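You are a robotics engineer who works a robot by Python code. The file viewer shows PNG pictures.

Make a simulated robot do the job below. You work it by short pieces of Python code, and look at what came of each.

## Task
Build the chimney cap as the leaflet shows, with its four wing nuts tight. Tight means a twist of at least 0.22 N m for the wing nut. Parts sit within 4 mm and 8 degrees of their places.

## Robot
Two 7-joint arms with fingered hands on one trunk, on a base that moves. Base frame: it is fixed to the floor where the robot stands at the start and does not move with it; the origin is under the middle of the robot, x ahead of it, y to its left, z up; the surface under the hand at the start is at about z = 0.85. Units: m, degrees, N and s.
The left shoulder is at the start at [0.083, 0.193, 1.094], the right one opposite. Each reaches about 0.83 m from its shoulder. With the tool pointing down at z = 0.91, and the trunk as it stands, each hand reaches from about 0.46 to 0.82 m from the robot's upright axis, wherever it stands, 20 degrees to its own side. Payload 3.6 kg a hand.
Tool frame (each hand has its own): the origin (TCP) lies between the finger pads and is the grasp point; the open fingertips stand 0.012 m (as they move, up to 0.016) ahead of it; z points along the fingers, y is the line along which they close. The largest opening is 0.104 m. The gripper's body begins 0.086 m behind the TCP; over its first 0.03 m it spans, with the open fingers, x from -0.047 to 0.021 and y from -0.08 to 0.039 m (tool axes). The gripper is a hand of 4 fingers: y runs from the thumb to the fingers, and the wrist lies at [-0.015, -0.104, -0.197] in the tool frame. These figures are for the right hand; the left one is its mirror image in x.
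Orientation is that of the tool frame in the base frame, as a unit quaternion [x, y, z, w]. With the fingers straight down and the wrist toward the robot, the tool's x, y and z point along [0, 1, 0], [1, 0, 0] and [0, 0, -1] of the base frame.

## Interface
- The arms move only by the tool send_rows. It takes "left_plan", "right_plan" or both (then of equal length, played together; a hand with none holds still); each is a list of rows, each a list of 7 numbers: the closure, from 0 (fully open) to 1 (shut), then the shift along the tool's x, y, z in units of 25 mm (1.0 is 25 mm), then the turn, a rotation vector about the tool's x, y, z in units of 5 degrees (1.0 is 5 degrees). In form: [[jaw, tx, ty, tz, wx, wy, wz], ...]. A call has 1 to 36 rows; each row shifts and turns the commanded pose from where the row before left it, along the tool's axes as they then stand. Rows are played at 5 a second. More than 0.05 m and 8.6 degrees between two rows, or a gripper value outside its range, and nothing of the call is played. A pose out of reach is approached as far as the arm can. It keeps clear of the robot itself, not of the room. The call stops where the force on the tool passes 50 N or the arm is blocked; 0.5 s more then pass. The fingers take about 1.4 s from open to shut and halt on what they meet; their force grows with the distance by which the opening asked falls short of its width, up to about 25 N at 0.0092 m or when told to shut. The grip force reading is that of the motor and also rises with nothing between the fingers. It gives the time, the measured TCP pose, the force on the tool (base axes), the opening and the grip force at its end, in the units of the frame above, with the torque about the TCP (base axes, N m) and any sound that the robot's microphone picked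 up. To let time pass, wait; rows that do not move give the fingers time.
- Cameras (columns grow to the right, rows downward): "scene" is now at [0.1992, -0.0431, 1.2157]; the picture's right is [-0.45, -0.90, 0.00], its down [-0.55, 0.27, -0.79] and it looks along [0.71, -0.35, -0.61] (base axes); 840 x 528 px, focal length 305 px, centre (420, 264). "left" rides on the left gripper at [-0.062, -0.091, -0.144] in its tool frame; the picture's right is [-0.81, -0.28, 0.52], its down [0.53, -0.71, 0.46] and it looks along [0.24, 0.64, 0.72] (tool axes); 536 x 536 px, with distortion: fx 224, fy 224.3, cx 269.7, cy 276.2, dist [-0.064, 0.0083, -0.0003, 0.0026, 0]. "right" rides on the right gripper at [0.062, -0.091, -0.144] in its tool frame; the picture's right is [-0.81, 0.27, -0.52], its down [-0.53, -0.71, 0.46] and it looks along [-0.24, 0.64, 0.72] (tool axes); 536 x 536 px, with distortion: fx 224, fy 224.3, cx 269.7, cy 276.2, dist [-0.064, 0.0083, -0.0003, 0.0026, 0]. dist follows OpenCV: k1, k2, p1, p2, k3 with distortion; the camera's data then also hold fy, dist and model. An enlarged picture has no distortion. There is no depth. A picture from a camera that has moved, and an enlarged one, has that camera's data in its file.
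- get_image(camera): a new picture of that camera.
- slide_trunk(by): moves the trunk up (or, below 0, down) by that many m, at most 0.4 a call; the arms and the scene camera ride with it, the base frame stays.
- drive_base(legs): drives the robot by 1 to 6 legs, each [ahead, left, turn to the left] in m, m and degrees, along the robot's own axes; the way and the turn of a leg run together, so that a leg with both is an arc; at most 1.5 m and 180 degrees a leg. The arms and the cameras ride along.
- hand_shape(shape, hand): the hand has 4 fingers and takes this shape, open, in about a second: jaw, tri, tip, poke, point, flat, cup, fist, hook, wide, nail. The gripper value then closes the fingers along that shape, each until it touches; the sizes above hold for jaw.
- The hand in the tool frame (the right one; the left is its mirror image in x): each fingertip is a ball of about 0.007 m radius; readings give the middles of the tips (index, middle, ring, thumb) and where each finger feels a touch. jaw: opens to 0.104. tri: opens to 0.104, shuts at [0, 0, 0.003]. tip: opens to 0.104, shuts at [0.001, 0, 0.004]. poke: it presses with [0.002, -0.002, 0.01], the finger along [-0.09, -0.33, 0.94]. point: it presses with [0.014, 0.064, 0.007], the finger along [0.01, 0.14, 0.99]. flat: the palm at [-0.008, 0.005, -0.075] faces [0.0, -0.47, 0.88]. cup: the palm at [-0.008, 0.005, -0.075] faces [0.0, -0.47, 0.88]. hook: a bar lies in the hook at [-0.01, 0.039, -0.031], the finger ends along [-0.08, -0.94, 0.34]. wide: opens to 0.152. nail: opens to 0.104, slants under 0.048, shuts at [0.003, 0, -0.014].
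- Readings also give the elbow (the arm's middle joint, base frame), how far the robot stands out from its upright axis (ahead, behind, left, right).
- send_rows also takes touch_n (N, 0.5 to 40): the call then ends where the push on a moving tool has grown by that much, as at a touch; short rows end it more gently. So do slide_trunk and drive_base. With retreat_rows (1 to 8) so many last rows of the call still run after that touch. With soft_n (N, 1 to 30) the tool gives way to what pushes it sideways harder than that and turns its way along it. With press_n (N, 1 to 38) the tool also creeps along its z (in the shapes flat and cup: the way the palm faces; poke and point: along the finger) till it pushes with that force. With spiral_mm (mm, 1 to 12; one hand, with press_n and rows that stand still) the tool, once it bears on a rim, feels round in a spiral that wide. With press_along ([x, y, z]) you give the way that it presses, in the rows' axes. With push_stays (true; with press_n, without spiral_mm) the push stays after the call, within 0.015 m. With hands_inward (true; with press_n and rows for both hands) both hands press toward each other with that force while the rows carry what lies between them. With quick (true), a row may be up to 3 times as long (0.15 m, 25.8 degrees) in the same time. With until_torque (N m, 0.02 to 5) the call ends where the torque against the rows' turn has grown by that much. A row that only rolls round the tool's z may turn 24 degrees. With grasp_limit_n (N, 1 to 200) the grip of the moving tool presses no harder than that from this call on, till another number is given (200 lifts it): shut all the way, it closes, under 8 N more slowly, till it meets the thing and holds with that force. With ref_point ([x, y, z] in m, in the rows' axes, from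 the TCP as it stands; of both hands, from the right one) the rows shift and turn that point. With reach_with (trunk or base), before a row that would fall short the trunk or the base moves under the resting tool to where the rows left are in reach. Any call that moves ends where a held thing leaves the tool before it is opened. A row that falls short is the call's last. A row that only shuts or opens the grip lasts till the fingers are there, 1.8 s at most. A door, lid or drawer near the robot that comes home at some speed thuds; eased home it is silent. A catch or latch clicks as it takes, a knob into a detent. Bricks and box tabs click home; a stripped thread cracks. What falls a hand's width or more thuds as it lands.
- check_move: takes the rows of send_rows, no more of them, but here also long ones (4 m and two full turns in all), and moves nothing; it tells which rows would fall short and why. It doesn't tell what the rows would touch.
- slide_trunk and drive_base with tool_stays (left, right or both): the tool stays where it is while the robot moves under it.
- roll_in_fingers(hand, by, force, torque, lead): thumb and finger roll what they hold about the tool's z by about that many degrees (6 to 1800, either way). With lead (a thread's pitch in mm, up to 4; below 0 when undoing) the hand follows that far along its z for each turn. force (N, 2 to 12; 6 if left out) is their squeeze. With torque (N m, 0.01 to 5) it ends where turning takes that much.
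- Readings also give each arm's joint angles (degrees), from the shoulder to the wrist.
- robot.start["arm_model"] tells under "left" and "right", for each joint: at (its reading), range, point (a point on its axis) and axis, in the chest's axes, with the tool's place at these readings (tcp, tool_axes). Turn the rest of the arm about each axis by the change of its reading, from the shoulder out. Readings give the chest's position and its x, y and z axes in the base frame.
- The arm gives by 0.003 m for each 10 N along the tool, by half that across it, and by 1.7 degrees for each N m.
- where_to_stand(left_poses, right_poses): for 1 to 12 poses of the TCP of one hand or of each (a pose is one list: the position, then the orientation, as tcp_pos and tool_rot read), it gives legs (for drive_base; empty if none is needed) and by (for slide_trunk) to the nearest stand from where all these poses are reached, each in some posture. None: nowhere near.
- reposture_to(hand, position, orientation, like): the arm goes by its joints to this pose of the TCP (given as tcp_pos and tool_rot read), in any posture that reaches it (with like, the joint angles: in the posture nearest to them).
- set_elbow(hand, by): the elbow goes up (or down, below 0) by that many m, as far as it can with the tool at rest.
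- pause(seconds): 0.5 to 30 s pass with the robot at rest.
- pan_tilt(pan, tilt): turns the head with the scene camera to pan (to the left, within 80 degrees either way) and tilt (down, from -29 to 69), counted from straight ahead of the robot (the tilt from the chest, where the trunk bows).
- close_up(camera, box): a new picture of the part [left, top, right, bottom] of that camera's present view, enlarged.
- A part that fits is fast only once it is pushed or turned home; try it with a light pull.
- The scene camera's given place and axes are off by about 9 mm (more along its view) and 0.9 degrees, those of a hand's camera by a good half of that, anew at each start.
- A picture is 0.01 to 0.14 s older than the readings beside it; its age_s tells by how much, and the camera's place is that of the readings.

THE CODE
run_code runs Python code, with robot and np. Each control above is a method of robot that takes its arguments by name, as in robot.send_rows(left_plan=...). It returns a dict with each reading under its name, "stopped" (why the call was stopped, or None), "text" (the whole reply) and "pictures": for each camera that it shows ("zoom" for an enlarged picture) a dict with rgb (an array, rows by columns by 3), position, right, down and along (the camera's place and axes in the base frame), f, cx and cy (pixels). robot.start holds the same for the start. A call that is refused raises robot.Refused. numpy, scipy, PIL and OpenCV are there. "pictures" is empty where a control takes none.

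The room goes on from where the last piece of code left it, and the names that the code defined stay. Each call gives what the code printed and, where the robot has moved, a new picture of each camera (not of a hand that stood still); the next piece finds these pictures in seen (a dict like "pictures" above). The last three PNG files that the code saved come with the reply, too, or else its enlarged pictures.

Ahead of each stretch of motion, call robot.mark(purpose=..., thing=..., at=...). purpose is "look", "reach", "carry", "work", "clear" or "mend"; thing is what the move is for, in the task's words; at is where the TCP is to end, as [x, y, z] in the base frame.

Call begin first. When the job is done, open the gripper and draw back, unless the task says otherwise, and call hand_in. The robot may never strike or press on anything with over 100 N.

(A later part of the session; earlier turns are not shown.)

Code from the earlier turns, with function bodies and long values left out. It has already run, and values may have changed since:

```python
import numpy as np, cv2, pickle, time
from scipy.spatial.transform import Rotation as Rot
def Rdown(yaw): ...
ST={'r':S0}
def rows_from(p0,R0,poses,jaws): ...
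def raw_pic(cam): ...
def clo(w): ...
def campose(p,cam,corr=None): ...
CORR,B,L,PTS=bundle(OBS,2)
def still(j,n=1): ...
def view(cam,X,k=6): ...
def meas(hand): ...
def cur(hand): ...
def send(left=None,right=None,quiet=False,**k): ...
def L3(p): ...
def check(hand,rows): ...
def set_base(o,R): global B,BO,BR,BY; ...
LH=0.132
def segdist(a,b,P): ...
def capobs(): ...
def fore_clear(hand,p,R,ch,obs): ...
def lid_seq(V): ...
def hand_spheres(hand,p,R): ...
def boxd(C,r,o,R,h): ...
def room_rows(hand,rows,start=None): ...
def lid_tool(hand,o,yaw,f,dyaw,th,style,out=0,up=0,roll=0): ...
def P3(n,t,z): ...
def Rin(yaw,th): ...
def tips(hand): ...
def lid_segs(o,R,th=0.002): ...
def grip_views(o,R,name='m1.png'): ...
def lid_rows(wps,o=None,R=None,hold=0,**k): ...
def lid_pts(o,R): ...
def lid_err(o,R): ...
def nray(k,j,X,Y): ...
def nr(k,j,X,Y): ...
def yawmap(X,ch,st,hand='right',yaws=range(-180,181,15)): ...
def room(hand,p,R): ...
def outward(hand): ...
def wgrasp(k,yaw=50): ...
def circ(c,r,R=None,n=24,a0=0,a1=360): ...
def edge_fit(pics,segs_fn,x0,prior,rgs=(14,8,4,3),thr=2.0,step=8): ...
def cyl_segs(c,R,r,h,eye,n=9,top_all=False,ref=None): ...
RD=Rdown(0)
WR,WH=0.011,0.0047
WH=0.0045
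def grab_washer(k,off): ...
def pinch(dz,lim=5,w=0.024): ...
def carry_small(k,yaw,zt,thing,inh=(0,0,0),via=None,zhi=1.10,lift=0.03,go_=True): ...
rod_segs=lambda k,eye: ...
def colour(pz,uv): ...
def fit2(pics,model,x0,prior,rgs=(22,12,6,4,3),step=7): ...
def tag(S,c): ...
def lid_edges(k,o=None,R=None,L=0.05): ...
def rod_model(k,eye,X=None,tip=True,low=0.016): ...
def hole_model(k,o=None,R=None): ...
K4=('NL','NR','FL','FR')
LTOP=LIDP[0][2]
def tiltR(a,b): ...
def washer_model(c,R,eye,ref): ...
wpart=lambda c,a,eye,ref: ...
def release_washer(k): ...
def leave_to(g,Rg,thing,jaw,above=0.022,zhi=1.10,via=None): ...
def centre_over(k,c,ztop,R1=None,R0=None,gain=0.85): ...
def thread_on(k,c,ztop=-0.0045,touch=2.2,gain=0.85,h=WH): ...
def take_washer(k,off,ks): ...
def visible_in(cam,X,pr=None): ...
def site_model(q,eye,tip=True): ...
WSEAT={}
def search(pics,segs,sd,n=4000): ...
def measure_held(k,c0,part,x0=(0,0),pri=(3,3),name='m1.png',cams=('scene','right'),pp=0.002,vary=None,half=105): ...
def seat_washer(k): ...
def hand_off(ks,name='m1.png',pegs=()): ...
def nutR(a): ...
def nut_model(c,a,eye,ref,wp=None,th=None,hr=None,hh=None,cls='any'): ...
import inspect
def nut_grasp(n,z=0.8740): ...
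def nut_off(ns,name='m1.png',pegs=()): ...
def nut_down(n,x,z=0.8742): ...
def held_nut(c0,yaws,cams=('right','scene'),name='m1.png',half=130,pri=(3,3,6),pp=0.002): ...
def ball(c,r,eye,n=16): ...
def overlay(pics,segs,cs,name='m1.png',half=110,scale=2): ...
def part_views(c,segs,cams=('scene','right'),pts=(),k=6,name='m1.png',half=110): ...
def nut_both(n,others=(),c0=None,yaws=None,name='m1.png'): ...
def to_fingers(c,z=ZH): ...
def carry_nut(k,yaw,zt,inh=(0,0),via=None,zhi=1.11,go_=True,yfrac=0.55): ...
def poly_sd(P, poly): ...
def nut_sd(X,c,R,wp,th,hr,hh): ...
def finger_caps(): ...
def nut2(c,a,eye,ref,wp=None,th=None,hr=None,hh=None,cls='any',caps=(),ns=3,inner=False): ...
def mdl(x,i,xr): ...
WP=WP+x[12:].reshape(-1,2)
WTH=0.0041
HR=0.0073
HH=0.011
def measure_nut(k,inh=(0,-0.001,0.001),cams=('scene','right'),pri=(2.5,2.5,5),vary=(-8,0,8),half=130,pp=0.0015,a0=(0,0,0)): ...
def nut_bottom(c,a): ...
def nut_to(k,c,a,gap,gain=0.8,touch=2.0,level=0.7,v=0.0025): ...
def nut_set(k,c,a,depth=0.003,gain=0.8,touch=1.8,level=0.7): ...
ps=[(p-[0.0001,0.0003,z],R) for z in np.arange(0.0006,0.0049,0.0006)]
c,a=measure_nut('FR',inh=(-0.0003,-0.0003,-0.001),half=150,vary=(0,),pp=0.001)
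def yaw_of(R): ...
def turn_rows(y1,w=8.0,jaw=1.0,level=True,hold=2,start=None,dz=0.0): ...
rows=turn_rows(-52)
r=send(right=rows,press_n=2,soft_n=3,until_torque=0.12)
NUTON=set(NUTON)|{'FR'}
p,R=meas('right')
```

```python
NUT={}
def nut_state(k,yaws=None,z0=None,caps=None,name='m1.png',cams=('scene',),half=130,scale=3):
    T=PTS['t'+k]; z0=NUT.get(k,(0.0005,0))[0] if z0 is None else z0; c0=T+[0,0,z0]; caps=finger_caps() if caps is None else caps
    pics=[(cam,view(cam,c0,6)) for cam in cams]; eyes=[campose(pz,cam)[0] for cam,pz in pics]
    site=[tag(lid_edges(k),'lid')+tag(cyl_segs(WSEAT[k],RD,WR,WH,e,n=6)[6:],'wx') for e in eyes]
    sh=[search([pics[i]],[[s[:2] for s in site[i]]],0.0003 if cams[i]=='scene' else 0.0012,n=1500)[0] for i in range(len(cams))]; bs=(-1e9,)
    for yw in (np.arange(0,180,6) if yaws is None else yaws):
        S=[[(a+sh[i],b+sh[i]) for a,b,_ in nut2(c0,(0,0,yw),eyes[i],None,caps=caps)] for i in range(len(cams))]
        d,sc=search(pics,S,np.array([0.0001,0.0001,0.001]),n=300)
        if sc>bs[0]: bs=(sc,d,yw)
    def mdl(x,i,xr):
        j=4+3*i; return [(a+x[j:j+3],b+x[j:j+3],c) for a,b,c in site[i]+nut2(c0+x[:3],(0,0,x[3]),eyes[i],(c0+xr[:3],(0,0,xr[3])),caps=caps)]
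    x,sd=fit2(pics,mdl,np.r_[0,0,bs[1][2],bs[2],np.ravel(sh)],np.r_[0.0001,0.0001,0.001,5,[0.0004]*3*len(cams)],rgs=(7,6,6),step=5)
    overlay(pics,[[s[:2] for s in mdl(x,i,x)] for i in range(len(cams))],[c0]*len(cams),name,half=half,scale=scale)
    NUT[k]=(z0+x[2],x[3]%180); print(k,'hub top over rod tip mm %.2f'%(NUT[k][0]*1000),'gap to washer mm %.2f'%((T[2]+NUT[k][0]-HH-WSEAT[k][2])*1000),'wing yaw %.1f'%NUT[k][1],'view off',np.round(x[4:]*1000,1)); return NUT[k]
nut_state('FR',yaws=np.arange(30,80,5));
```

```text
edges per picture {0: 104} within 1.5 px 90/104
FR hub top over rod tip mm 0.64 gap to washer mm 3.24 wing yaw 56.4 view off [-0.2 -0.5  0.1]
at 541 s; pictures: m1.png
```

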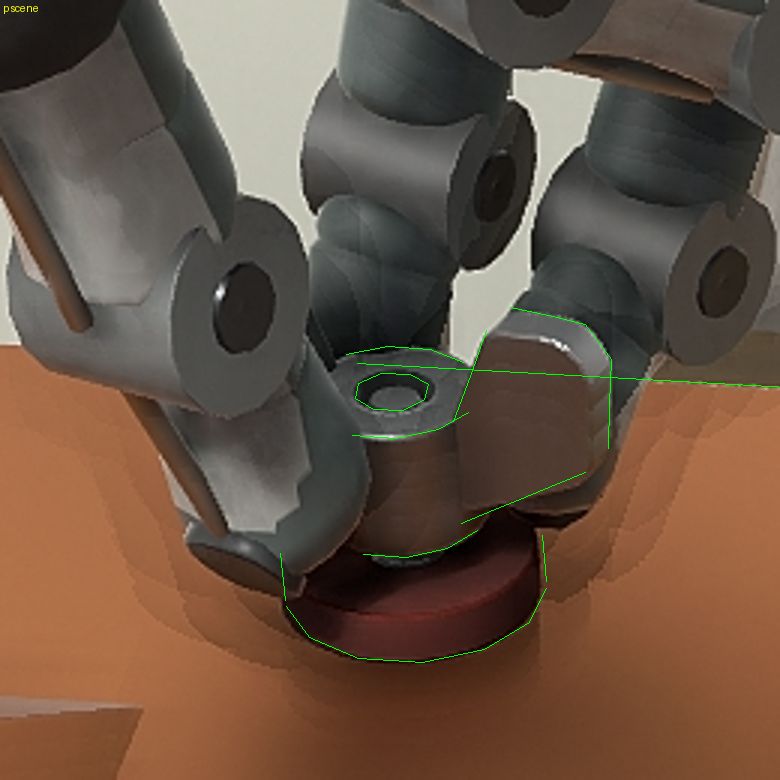

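```python
AXO={'FR':np.array([0.0009,0.0017,0.0])}; WSP=0.040
def thumb_pose(k,b,R,rho=0.0172,dz=0.0015,w=WSP):
    X=PTS['t'+k]+AXO[k]+np.array([rho*np.cos(np.radians(b)),rho*np.sin(np.radians(b)),dz])
    return X-R@np.array([0,-(w/2+0.008),0.003]),R
def release_for_spin(k):
    p,R=cur('right'); y=yaw_of(R); R=Rdown(y); b=y+180
    ps=[(p,cur('right')[1])]+[(thumb_pose(k,b-db,R,w=w,dz=dz)[0],R) for w,dz,db in ((0.018,-0.0015,0),(0.025,0.001,4),(0.033,0.0015,10),(0.040,0.0015,18))]
    rows=rows_from(*cur('right'),ps,[clo(w) for w in (0.018,0.026,0.034,0.040,0.040)])
    r=send(right=rows,grasp_limit_n=14); return b-18
def spin(k,b0,deg,step=16.0,touch=4.0,yaw1=None,**kw):
    p,R=cur('right'); y0=yaw_of(R); n=int(np.ceil(deg/step)); y1=y0 if yaw1 is None else yaw1
    ps=[thumb_pose(k,b0-deg*(i+1)/n,Rdown(y0+(y1-y0)*(i+1)/n),**kw) for i in range(n)]
    rows=rows_from(p,R,ps,[clo(WSP)]*n)
    assert check('right',rows)
    r=send(right=rows,**({'touch_n':touch} if touch else {})); t=tips('right')[3]-PTS['t'+k]-AXO[k]
    b=np.degrees(np.arctan2(t[1],t[0])); print('thumb at bearing %.0f, radius %.1f, height %.1f'%(b,1000*np.hypot(*t[:2]),1000*t[2])); return r,b
robot.mark(purpose='work',thing='wing nut',at=L3(thumb_pose('FR',128,cur('right')[1])[0]))
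b=release_for_spin('FR'); print(ST['r']['right_fingertips'])
r,b=spin('FR',b,400)
nut_state('FR');
```

```text
stopped: None clock 543.0 base [0.0187, -0.2881, 36.1] chest [0.0527, -0.2605, 1.1926]
right p [0.6014, -0.2702, 1.0631] yaw -52.1 z [-0.004 -0.001 -1.   ] F [0.1, -0.1, 0.0] T [0.02, 0.01, 0.03] w 0.0389 grip 0.2 q [-17.6, 135.2, 42.1, 105.6, 90.5, -97.5, 133.9]
[[0.0088, 0.0265, 0.0038], [-0.0075, 0.027, 0.0035], [-0.0248, -0.0071, -0.0548], [0.0007, -0.0276, 0.0027]]
stopped: None clock 548.5 base [0.0187, -0.288, 36.1] chest [0.0524, -0.2604, 1.1926]
right p [0.6131, -0.2706, 1.0616] yaw -51.8 z [-0.003 -0.003 -1.   ] F [-1.6, 1.2, 0.1] T [0.01, -0.02, 0.01] w 0.0406 grip 0.0 q [-17.9, 135.7, 40.9, 103.1, 90.2, -96.0, 131.8]
   right_touch : [None, None, None, [0.0018, -0.0227, 0.0032]]
thumb at bearing 70, radius 18.8, height 1.3
edges per picture {0: 144} within 1.5 px 137/144
FR hub top over rod tip mm -0.48 gap to washer mm 2.11 wing yaw 44.5 view off [-0.  -0.2  0.1]
at 549 s; pictures: scene, right, m1.png
```

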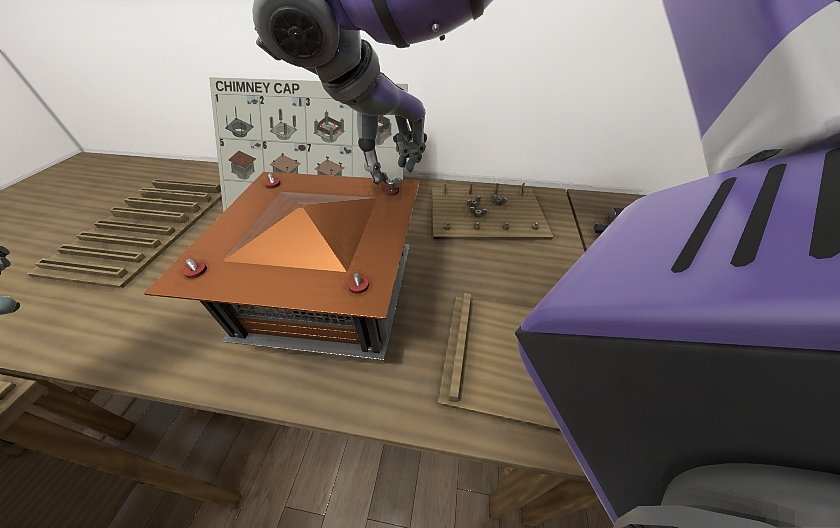

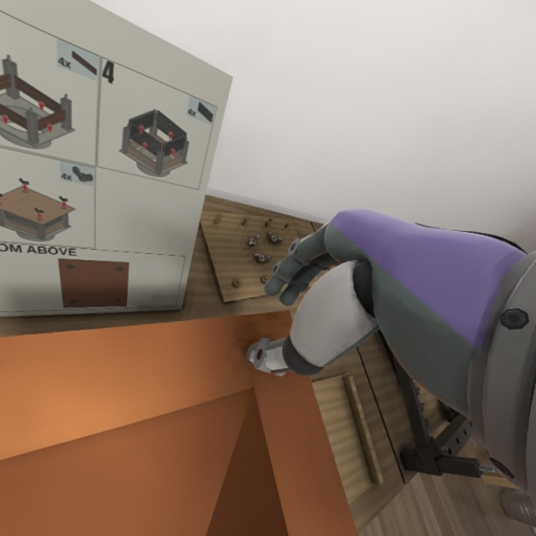

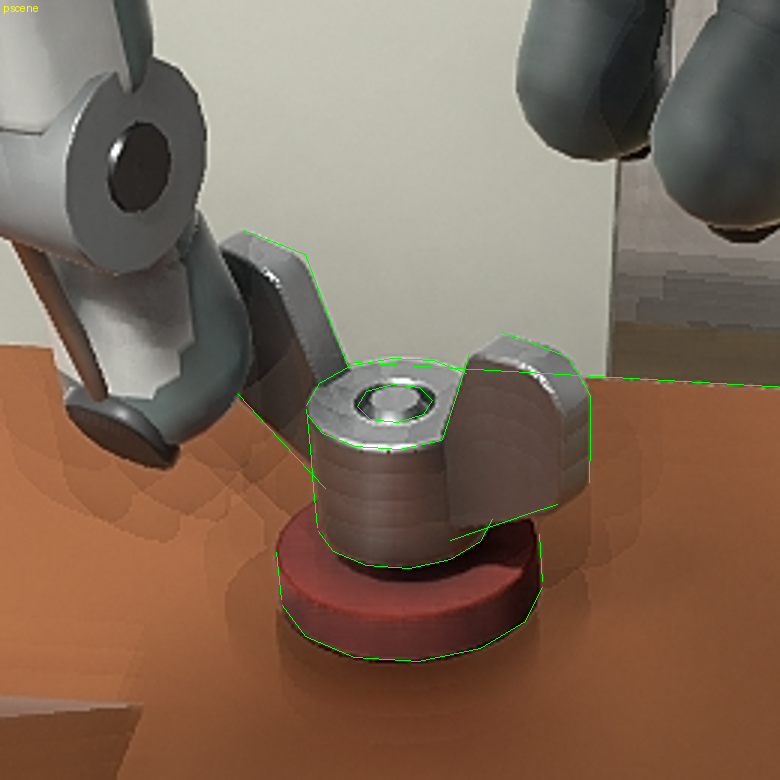

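```python
def spin(k,b0,deg,step=16.0,touch=4.0,yaw1=None,yfrac=1.0,**kw):
    p,R=cur('right'); y0=yaw_of(R); n=int(np.ceil(deg/step)); y1=y0 if yaw1 is None else yaw1
    if y0<-90: y0+=360
    ps=[thumb_pose(k,b0-deg*(i+1)/n,Rdown(y0+(y1-y0)*min((i+1)/n/yfrac,1)),**kw) for i in range(n)]
    rows=rows_from(p,R,ps,[clo(WSP)]*n); rm=np.array([room('right',*q) for q in ps]).min(0); print(n,'rows, room',np.round(rm*1000))
    assert check('right',rows) and rm[2:].min()>0.01
    r=send(right=rows,**({'touch_n':touch} if touch else {})); t=tips('right')[3]-PTS['t'+k]-AXO[k]
    b=np.degrees(np.arctan2(t[1],t[0])); print('thumb at bearing %.0f, radius %.1f, height %.1f'%(b,1000*np.hypot(*t[:2]),1000*t[2])); return r,b
r,b=spin('FR',b,900,step=25,touch=5.0,yaw1=55,yfrac=0.7)
nut_state('FR',z0=-0.002);
```

```text
36 rows, room [ 12.  -4. 123. 335.]
stopped: stopped in row 36 (right hand): the force on the tool changed by as much as was asked; the commanded pose now lies on the row's line, as far along as the tool got clock 560.1 base [0.0187, -0.2881, 36.1] chest [0.0531, -0.2606, 1.193]
right p [0.6081, -0.258, 1.0625] yaw 55.2 z [-0.003 -0.001 -1.   ] F [3.3, -0.2, 0.1] T [-0.02, -0.02, 0.08] w 0.0428 grip 0.0 q [-8.6, 103.9, 41.6, 110.4, 95.0, -54.8, 12.7]
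   right_touch : [None, None, None, [0.0058, -0.0326, 0.0013]]
   stopped in row 36 (right hand) : the force on the tool changed by as much as was asked; the commanded pose now lies on the row's line, as far along as the tool got
thumb at bearing -90, radius 18.6, height 1.9
edges per picture {0: 141} within 1.5 px 127/141
FR hub top over rod tip mm -2.61 gap to washer mm -0.02 wing yaw 68.0 view off [-0.2 -0.5  0. ]
at 560 s; pictures: scene, right, m1.png
```

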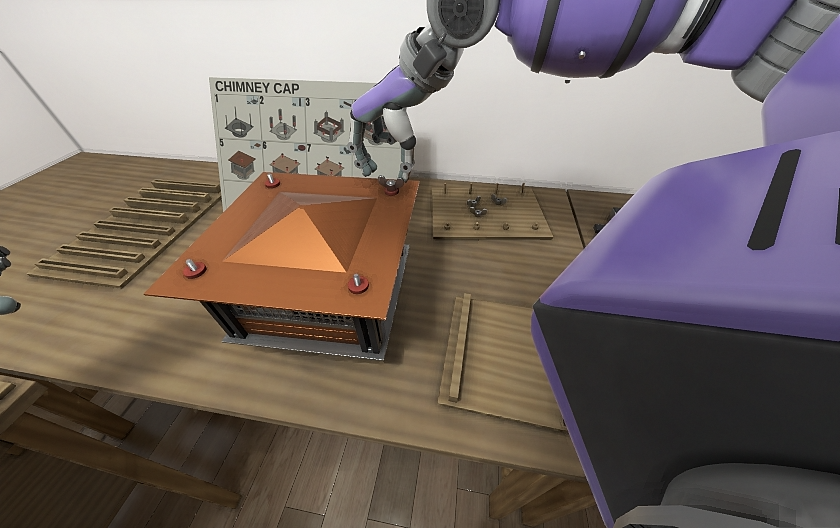

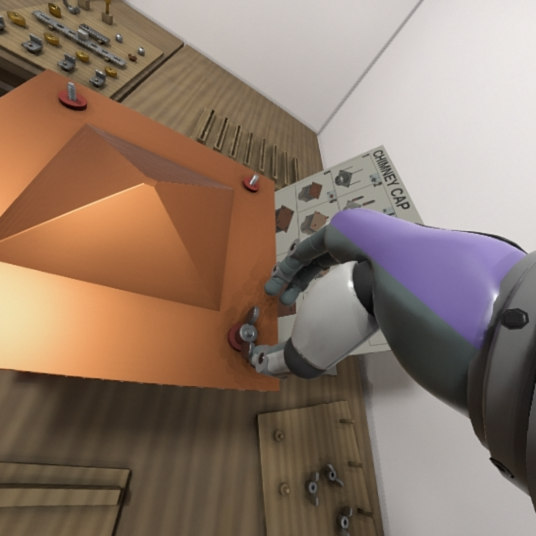

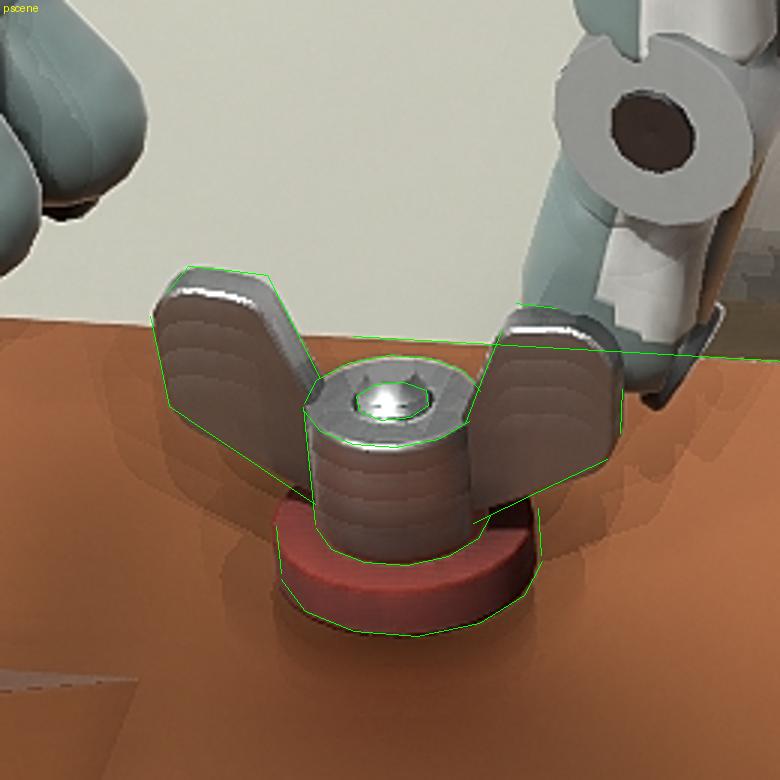

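```python
def caps_at(p,R,w):
    C=[]; y=w/2+0.0072
    for x_ in (0.009,-0.0088):
        t=np.array([x_,y,0.0038]); a=t+[0,0.0115,-0.0155]; C+=[(t,a,0.007),(t+[0,0.003,0.005],t+[0,0.0031,0.005],0.004),(a-[0.002,0,0],a+[0.002,0,0],0.0085),(a,a+[0,0.012,-0.024],0.008)]
    t=np.array([0,-w/2-0.008,0.003]); a=t+[0,-0.007,-0.022]; C+=[(t,a,0.0072),(t+[0,-0.003,0.005],t+[0,-0.0031,0.005],0.004),(a-[0.003,0,0],a+[0.003,0,0],0.009),(a,a+[-0.002,-0.009,-0.028],0.009)]
    P=np.concatenate([a+np.linspace(0,1,5)[:,None]*(b-a) for a,b,_ in C]); return p+P@R.T,np.repeat([c[2] for c in C],5)
def nut_room(k,p,R,w):
    X,r_=caps_at(p-AXO[k],R,w); c=PTS['t'+k]+[0,0,NUT[k][0]]; L=(X-c)@nutR((0,0,NUT[k][1]))
    hub=np.hypot(np.maximum(np.hypot(L[:,0],L[:,1])-HR,0),np.maximum(np.maximum(-L[:,2],L[:,2]-HH),0))
    wing=np.hypot(np.maximum(poly_sd(np.c_[np.abs(L[:,0]),-L[:,2]],WP),0),np.maximum(np.abs(L[:,1])-WTH/2,0))
    Lc=(X-np.r_[BO[:2],LTOP])@BR; up=X[:,2]-LTOP; m=np.abs(Lc[:,:2]).max(1)
    lid=np.minimum(np.where(m<LH+0.005,up,1),(up-0.045*(1-m/0.08))*0.87)
    return (hub-r_).min(),(wing-r_).min(),(lid-r_).min()
def to_grip(k,b0,lead=18,yaw=None,zg=-0.002,wg=0.024,go_=True,n=None,lift=0.003):
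    p,R=cur('right'); y0=yaw_of(R); y0+=360*(y0<-90); y1=yaw
    b1=y1+180; b0=b1+(b0-b1+180)%360-180; n=n or max(6,int(abs(y1-y0)/7)+3); ps=[]; ws=[]
    for s in (np.arange(n)+1)/n:
        e=s*s*(3-2*s)*0.5+s*0.5; u=np.clip((s-0.6)/0.4,0,1); w=WSP+(wg-WSP)*u; v=np.clip((s-0.7)/0.3,0,1)
        ps.append(thumb_pose(k,b0+(b1-b0)*min(e*1.2,1),Rdown(y0+(y1-y0)*min(e*1.1,1)),rho=0.0185+(wg/2+0.008-0.001-0.0185)*u,dz=(0.0015+lift*np.sin(np.pi*min(s/0.9,1)))*(1-v)+(zg-0.003)*v,w=w)); ws.append(w)
    rm=np.array([nut_room(k,*q,w) for q,w in zip(ps,ws)]); print(np.round(rm.T*1000).astype(int))
    rows=rows_from(p,R,ps,[clo(w) for w in ws])+still(clo(wg),1); ok=check('right',rows); print('leaflet',room_rows('right',rows)[2].min(),'rot',np.abs(np.array(rows)[:,6]).max()*5)
    if go_:
        assert ok and rm[2:].min()>0.0005
        robot.mark(purpose='reach',thing='wing nut',at=L3(ps[-1][0])); return send(right=rows)
to_grip('FR',-90,yaw=143,go_=False)
```

```text
[[ 5  5  6  6  6  6  6  6  6  6  5  5  4  4  5]
 [-2 -1  0  2  3  4  5  6  7  8  9  9  9  9  8]
 [11 11 12 12 13 11  8  6  4  7  5  3  3  2  2]]
leaflet 146 rot 8.041516448117395
at 560 s; pictures: scene
```

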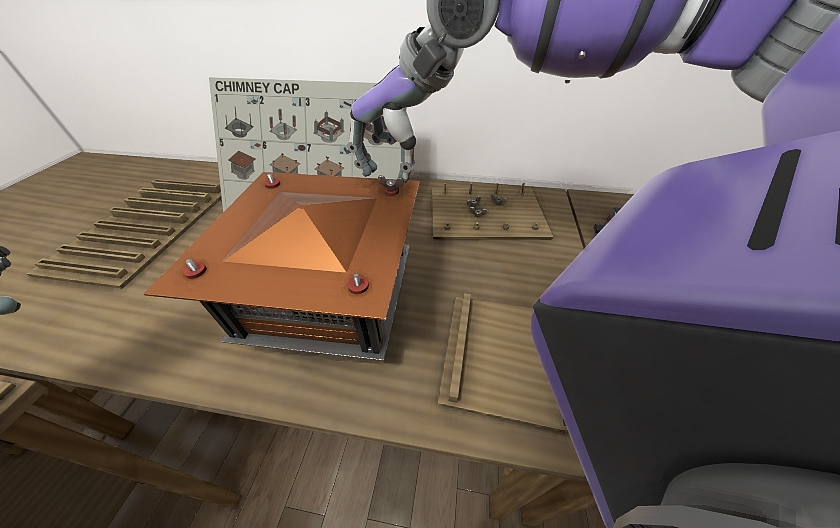

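```python
r=to_grip('FR',-90,yaw=143,zg=-0.0012,wg=0.020,lift=0.005); print(r['right_fingertips'])
F0=np.array(r['right_ft_force']); 
robot.mark(purpose='work',thing='wing nut',at=L3(cur('right')[0]))
r=send(right=still(1.0,3),grasp_limit_n=20); print(r['right_fingertips'])
part_views(PTS['tFR'],[],cams=('scene','right'),half=150);
```

```text
[[ 5  6  6  7  7  7  7  7  7  6  5  4  3  3  2]
 [-2 -1  0  2  3  4  5  6  7  8  8  8  8  8  6]
 [11 12 13 14 14 13 10  7  6  9  6  4  4  3  3]]
leaflet 146 rot 8.041516448117395
Traceback (most recent call last):
  File "code271", line 1, in <module>
    r=to_grip('FR',-90,yaw=143,zg=-0.0012,wg=0.020,lift=0.005); print(r['right_fingertips'])
  File "code270", line 23, in to_grip
    assert ok and rm[2:].min()>0.0005
           ^^^^^^^^^^^^^^^^^^^^^^^^^^
AssertionError
at 560 s; pictures: scene
```

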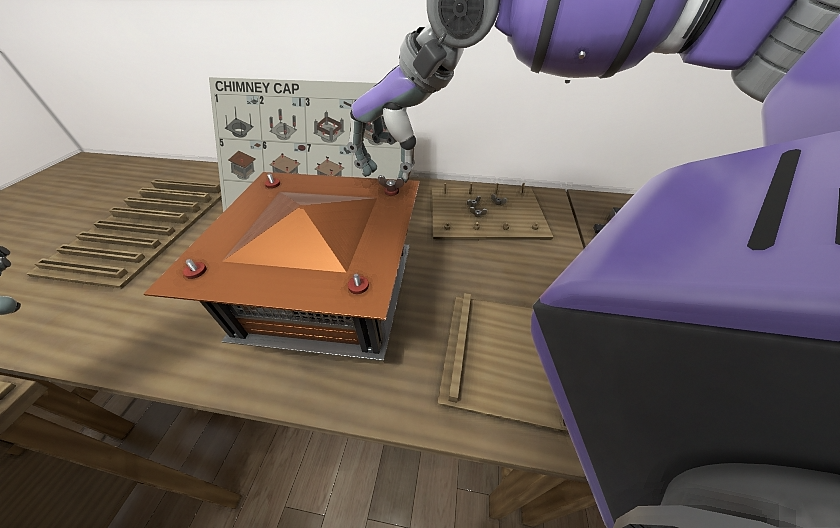

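```python
exec(inspect.getsource(to_grip).replace('rm[2:].min()>0.0005','rm[3:].min()>0.0005'))
r=to_grip('FR',-90,yaw=143,zg=-0.0012,wg=0.021,lift=0.005); print(r['right_fingertips'])
robot.mark(purpose='work',thing='wing nut',at=L3(cur('right')[0]))
r=send(right=still(1.0,3),grasp_limit_n=20); print(r['right_fingertips'])
part_views(PTS['tFR'],[],cams=('scene','right'),half=150);
```

```text
[[ 5  6  6  7  7  7  7  7  7  6  5  4  3  3  3]
 [-2 -1  0  2  3  4  5  6  7  8  8  8  8  8  7]
 [11 12 13 14 14 13 10  7  6  9  6  4  4  3  3]]
leaflet 146 rot 8.041516448117395
stopped: None clock 563.8 base [0.0187, -0.2881, 36.1] chest [0.0524, -0.2605, 1.193]
right p [0.588, -0.2628, 1.0561] yaw 142.8 z [ 0.002  0.001 -1.   ] F [-0.1, -0.4, 0.3] T [-0.01, 0.0, -0.04] w 0.0189 grip 0.1 q [-33.2, 122.0, 55.4, 74.7, 143.9, -89.9, -96.4]
[[0.0085, 0.0174, 0.004], [-0.0091, 0.017, 0.0039], [-0.0248, -0.0071, -0.0548], [-0.0001, -0.0187, 0.0036]]
stopped: None clock 565.3 base [0.0187, -0.2881, 36.1] chest [0.0525, -0.2609, 1.193]
right p [0.5882, -0.263, 1.0552] yaw 142.8 z [ 0.  0. -1.] F [-0.6, -3.2, -0.9] T [-0.01, -0.01, 0.03] w 0.0041 grip 19.4 q [-33.2, 122.0, 55.4, 74.7, 143.9, -90.0, -96.4]
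   right_mean force : [-0.11, -0.45, 0.2]
   right_touch : [[0.0057, 0.0025, 0.0048], [-0.0088, 0.0038, 0.0028], None, [-0.0003, -0.0082, 0.0035]]
[[0.0098, 0.0067, 0.0039], [-0.0076, 0.0081, 0.0025], [-0.0249, -0.0069, -0.0604], [0.0001, -0.0126, 0.0029]]
at 565 s; pictures: scene, right, m1.png
```

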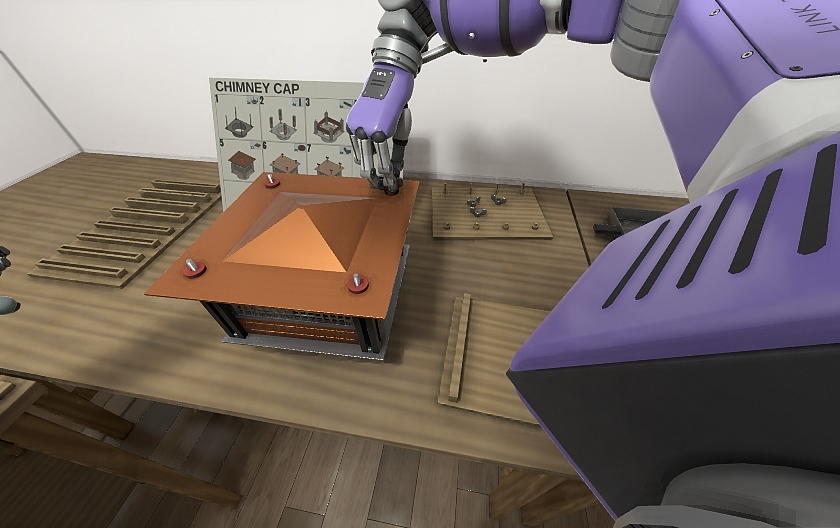

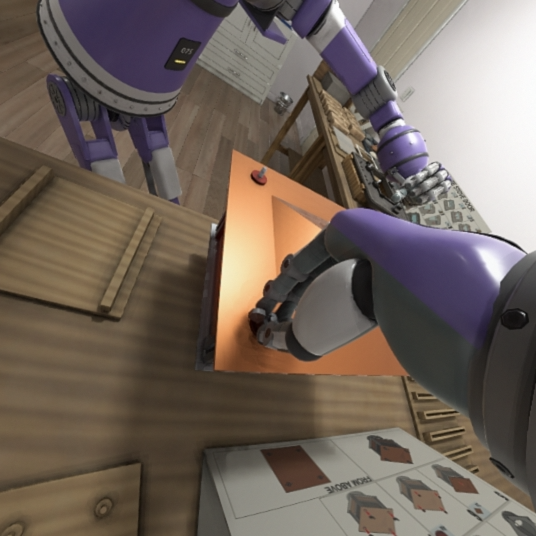

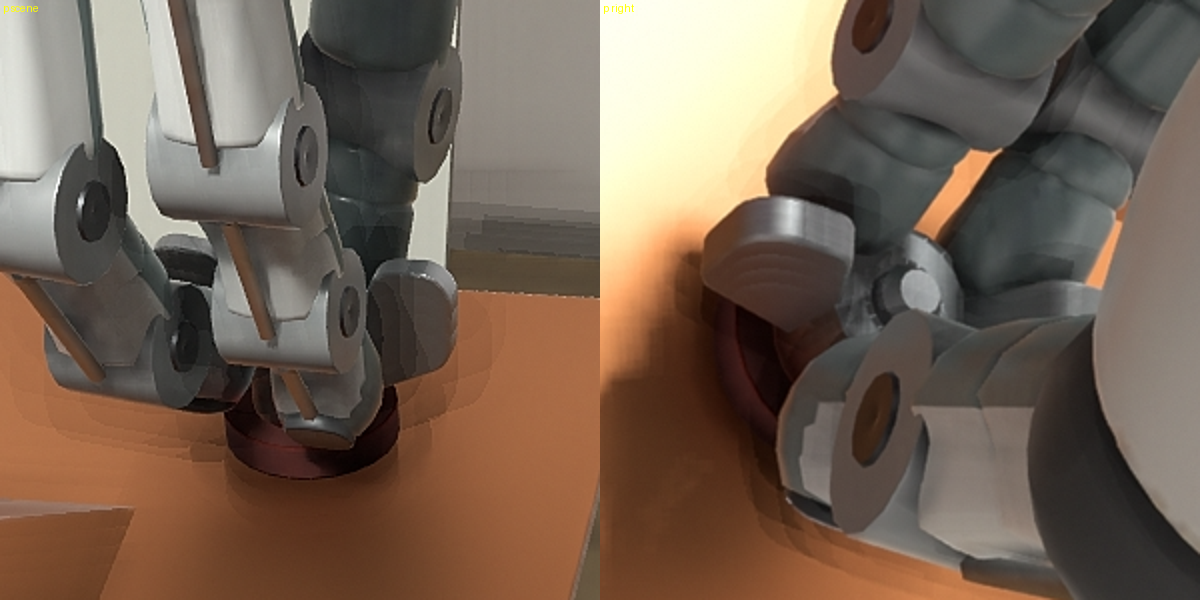

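```python
def tq(r,k=None):
    return r['right_torque'][2]
rows=turn_rows(10,w=5.0); assert check('right',rows)
r=send(right=rows,until_torque=0.28); print(r['right_fingertips'],r.get('right_touch'))
nut_state('FR',z0=-0.0026,cams=('scene','right'),half=130,scale=2);
```

```text
stopped: None clock 574.4 base [0.0187, -0.2882, 36.1] chest [0.0538, -0.2599, 1.1919]
right p [0.5882, -0.2635, 1.0556] yaw 10.2 z [ 0.001  0.004 -1.   ] F [-1.6, -0.4, -0.2] T [-0.14, -0.08, 0.07] w 0.0028 grip 20.8 q [-7.9, 111.3, 40.4, 124.2, 69.8, -74.0, 80.0]
   right_mean force : [-1.43, 2.57, -0.01]
   right_touch : [[0.0052, -0.0006, 0.004], [-0.0037, 0.0089, 0.0103], None, [0.0027, -0.0077, 0.0023]]
[[0.0076, -0.0032, 0.0006], [-0.0061, 0.0112, 0.0042], [-0.0254, -0.0053, -0.066], [0.0009, -0.0091, 0.0025]] [[0.0052, -0.0006, 0.004], [-0.0037, 0.0089, 0.0103], None, [0.0027, -0.0077, 0.0023]]
Traceback (most recent call last):
  File "code273", line 5, in <module>
    nut_state('FR',z0=-0.0026,cams=('scene','right'),half=130,scale=2);
    ~~~~~~~~~^^^^^^^^^^^^^^^^^^^^^^^^^^^^^^^^^^^^^^^^^^^^^^^^^^^^^^^^^
  File "code267", line 9, in nut_state
    d,sc=search(pics,S,np.array([0.0001,0.0001,0.001]),n=300)
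         ~~~~~~^^^^^^^^^^^^^^^^^^^^^^^^^^^^^^^^^^^^^^^^^^^^^^
  File "code224", line 19, in search
    for (cam,pz),(X,N) in zip(pics,pre): sc=sc+score_pts(pz,proj(pz,cam,(X[None]+pop[:,None]).reshape(-1,3)).reshape(len(pop),-1,2),N,sig)
                                                                         ~~~~~~~^~~~~~~~~~~~
ValueError: operands could not be broadcast together with shapes (1,0) (300,1,3)
at 574 s; pictures: scene, right, 2704_zoom.png, 2706_zoom.png
```

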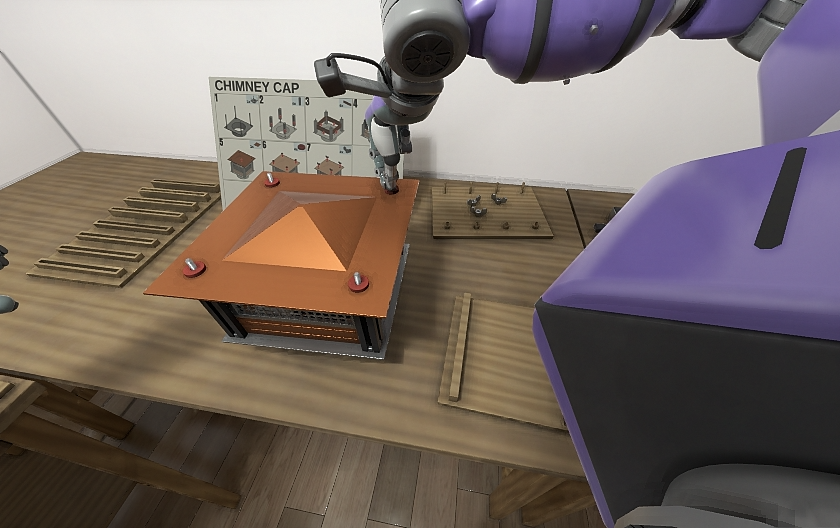

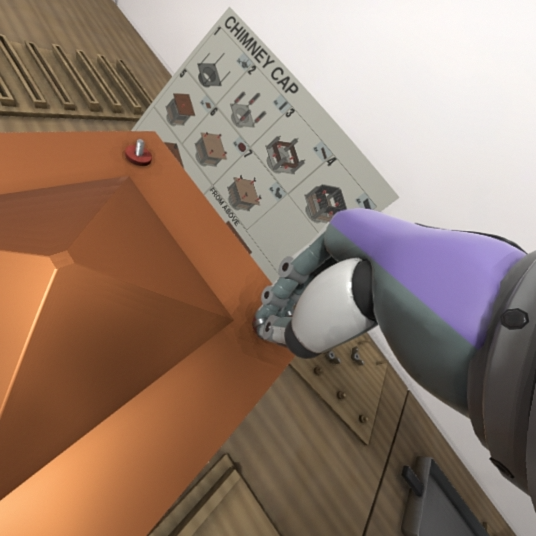

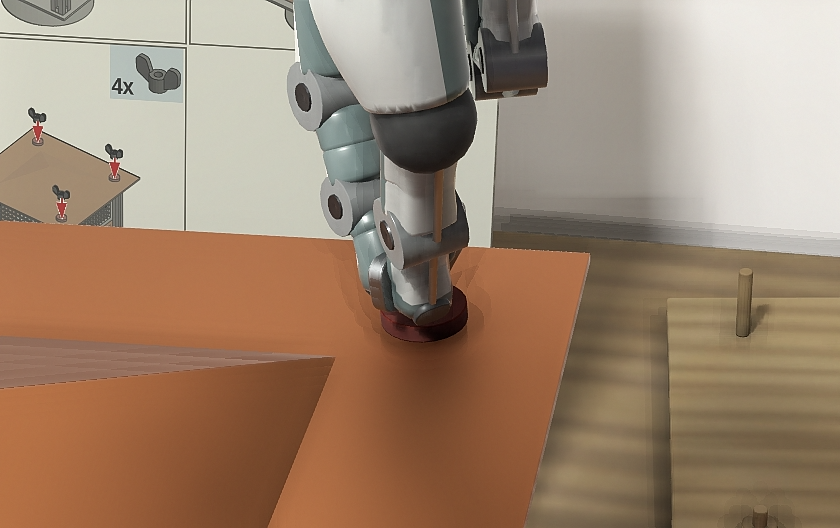

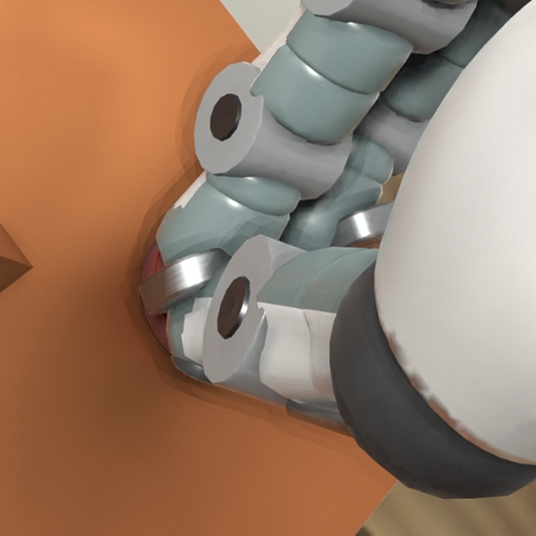

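```python
def hand_nut(k,yaws,z0=None,name='m1.png',half=200,caps=None):
    """nut and washer in the hand camera: gives the wing yaw and the arm's offset"""
    T=PTS['t'+k]; z0=NUT[k][0] if z0 is None else z0; c0=T+[0,0,z0]; caps=finger_caps() if caps is None else caps
    pics=[('right',view('right',c0,4.5))]; eye=campose(pics[0][1],'right')[0]; pr=raw_pic('right'); oth=[q for q in K4 if q!=k and visible_in('right',PTS['t'+q]-[0,0,0.006],pr)]
    pics+=[('right',view('right',PTS['t'+q]-[0,0,0.01],4.5)) for q in oth]
    site=[tag(lid_edges(k),'lid')]+[site_model(q,eye) for q in oth]
    sh=search(pics,[[s[:2] for s in S] for S in site],0.0015)[0]; bs=(-1e9,)
    for yw in yaws:
        S=[(a+sh,b+sh) for a,b,_ in nut2(c0,(0,0,yw),eye,None,caps=caps)]
        if len(S)<2: continue
        d,sc=search(pics[:1],[S],0.0005,n=300)
        if sc>bs[0]: bs=(sc,d,yw)
    mdl=lambda x,i,xr:[(a+x[:3],b+x[:3],c) for a,b,c in site[i]+(nut2(c0,(0,0,x[3]),eye,(c0,(0,0,xr[3])),caps=caps) if i==0 else [])]
    x,sd=fit2(pics,mdl,np.r_[sh,bs[2]],[0.001,0.001,0.001,5],rgs=(7,5,4))
    overlay(pics[:1],[[s[:2] for s in mdl(x,0,x)]],[c0],name,half=half); print('offset mm',np.round(x[:3]*1000,1),'wing yaw %.1f'%(x[3]%180)); return x
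x=hand_nut('FR',np.arange(135,190,5),caps=[])
for q in ('NL','NR','FL'): 
    w0=WSEAT[q].copy(); seat_washer(q); print('  moved',np.round((WSEAT[q]-w0)*1000,1)); WSEAT[q]=w0
```

```text
edges per picture {0: 88, 1: 96} within 1.5 px 146/184
offset mm [-0.7  1.   0.3] wing yaw 164.4
edges per picture {0: 59} within 1.5 px 58/59
NL washer off its place by [-0.1  0.2  0.1]
  moved [-0.1 -0.4 -0.1]
edges per picture {0: 56} within 1.5 px 56/56
NR washer off its place by [ 0.6 -0.6  0. ]
  moved [ 0.5 -0.5  0. ]
edges per picture {0: 43} within 1.5 px 42/43
FL washer off its place by [-0.   0.6  0. ]
  moved [-0.   0.1 -0. ]
at 574 s; pictures: m1.png
```

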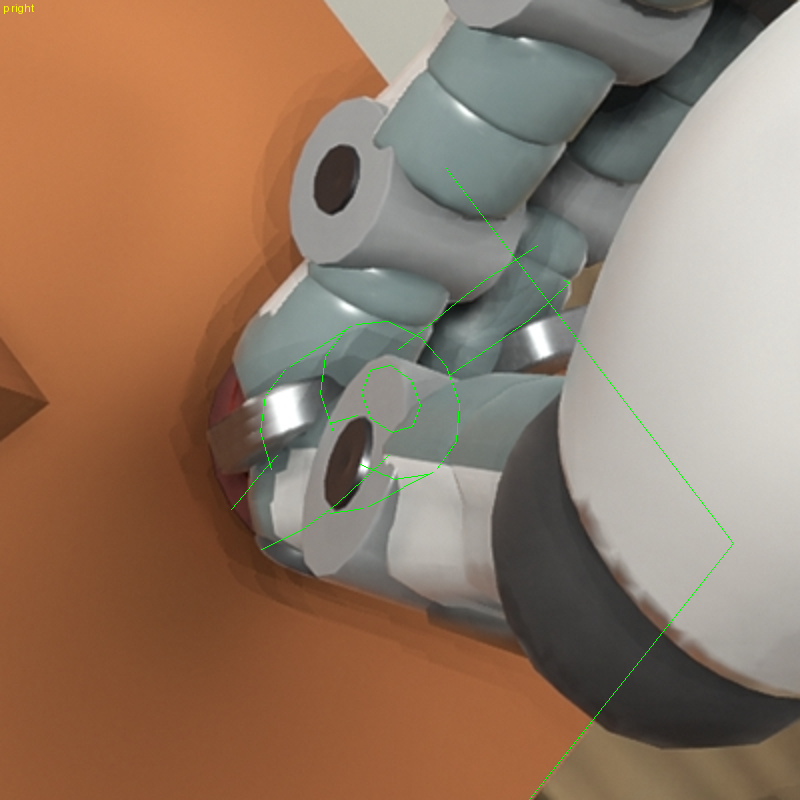

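```python
c0=PTS['tFR']+[0,0,-0.0028]; pz=view('right',c0,4.5); ps_=view('scene',c0,6); eye=campose(pz,'right')[0]; es=campose(ps_,'scene')[0]
def wing_tops(c,yw):
    R=nutR((0,0,yw)); S=[]
    for s in (1,-1):
        for y in (-WTH/2,WTH/2): S+=[tuple(c+R@np.array([s*q[0],y,-q[1]]) for q in (WP[i],WP[i+1])) for i in range(4)]
    return S
ys=(138,146,154)
overlay([('right',pz)]*3+[('scene',ps_)]*3,[wing_tops(c0+x[:3],y) for y in ys]+[wing_tops(c0,y) for y in ys],[c0]*6,half=150);
```

```text
at 574 s; pictures: m1.png
```

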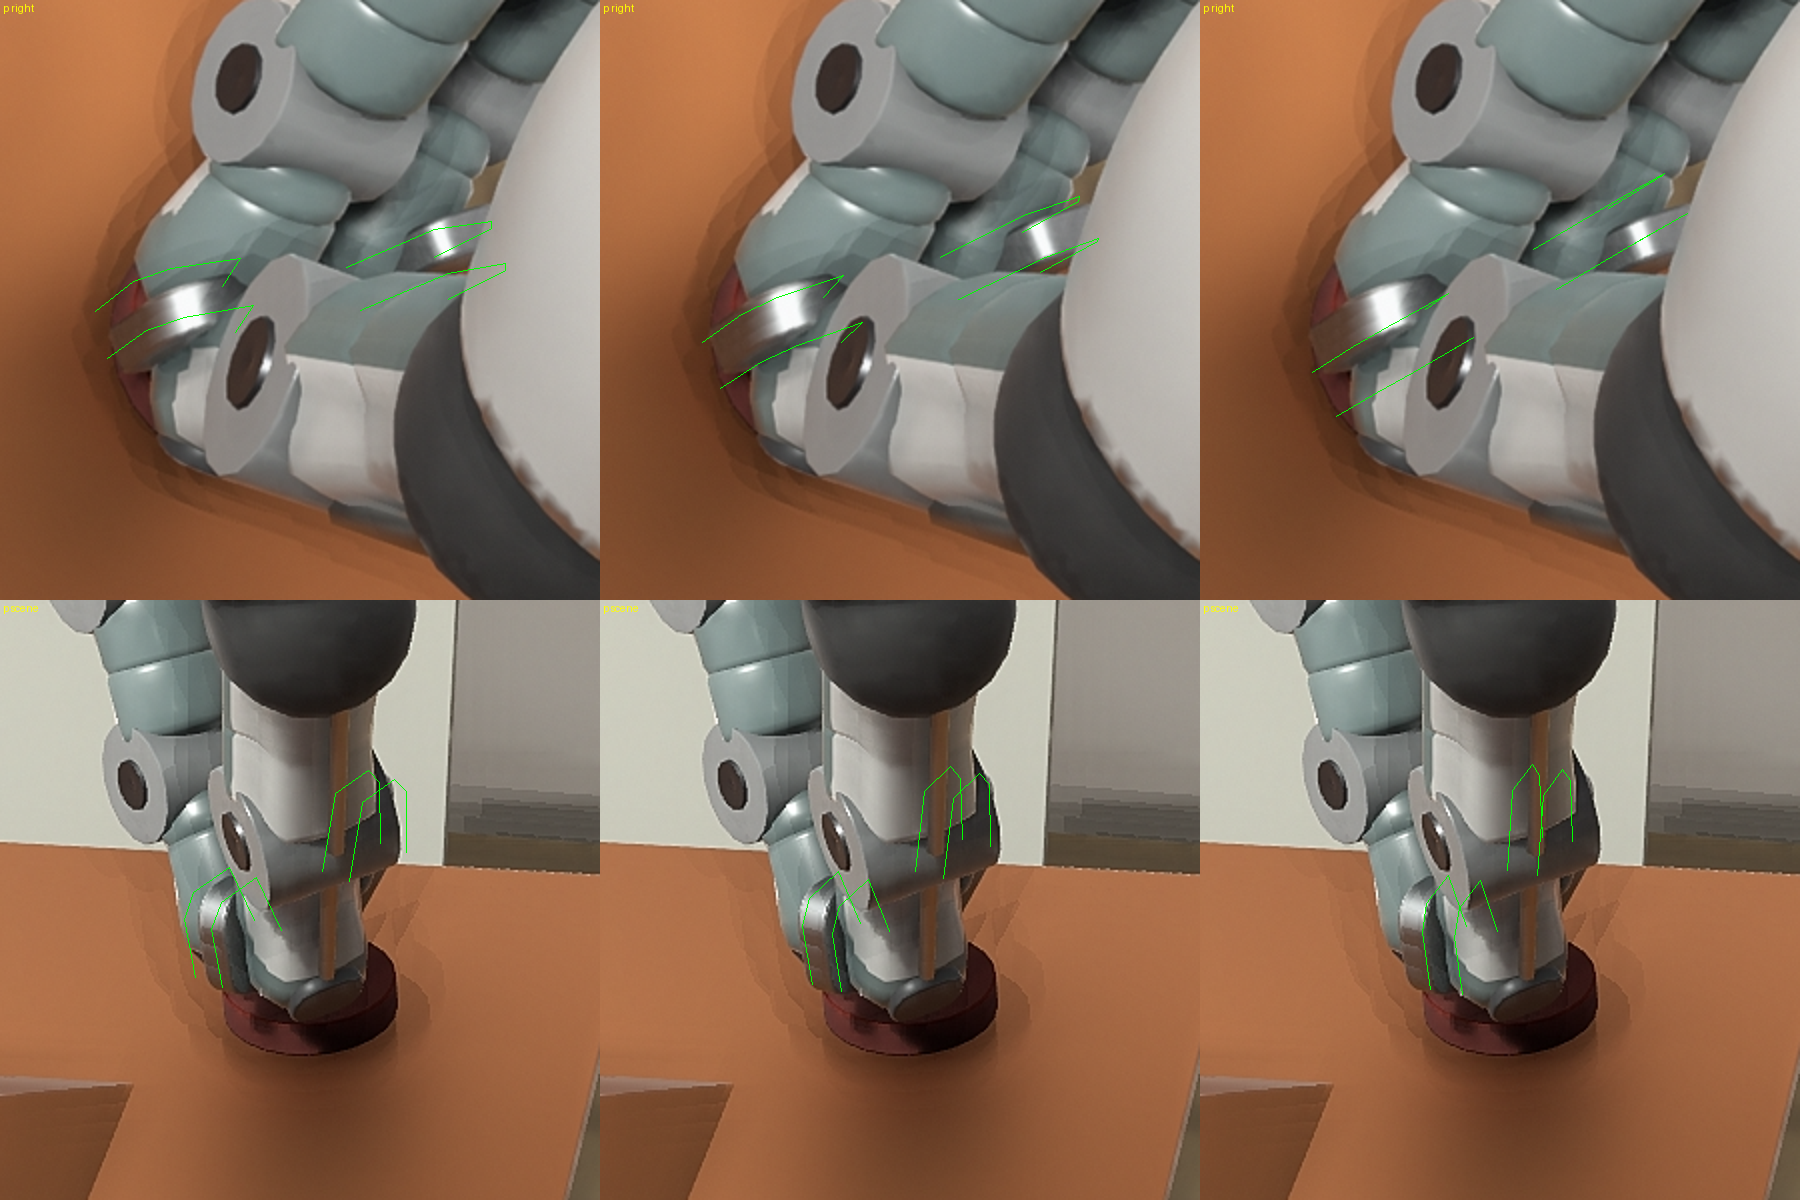

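```python
NUT['FR']=(-0.0028,144.0); WF=0.0165; FK=np.array([-0.0045,-0.0004,0])
def fork_pose(ax,yaw): R=Rdown(yaw); return ax-R@FK,R
p,R=cur('right'); AX=np.array([0.5892,-0.2643,1.0575])
g,Rg=fork_pose(AX,13)
rows=still(clo(0.012),1)+rows_from(p,R,[((p+g)/2,Rg),(g,Rg)],[clo(WF)]*2)+still(clo(WF),3)
r=send(right=rows,grasp_limit_n=200); print(r['right_fingertips'])
part_views(PTS['tFR'],[],cams=('scene','right'),half=150);
```

```text
stopped: None clock 576.4 base [0.0187, -0.288, 36.1] chest [0.0539, -0.2596, 1.1919]
right p [0.5891, -0.2605, 1.0565] yaw 12.9 z [-0.     0.003 -1.   ] F [-0.1, 0.3, 0.9] T [0.0, -0.02, -0.01] w 0.0181 grip 0.0 q [-7.7, 111.0, 40.5, 123.7, 70.5, -72.5, 76.9]
   right_mean force : [-0.2, -0.21, -0.15]
   right_touch : [None, None, None, [0.0062, -0.0115, 0.0015]]
[[0.009, 0.0148, 0.0036], [-0.0098, 0.0144, 0.0044], [-0.0247, -0.0072, -0.0557], [0.0004, -0.0167, 0.0027]]
at 576 s; pictures: scene, right, m1.png
```

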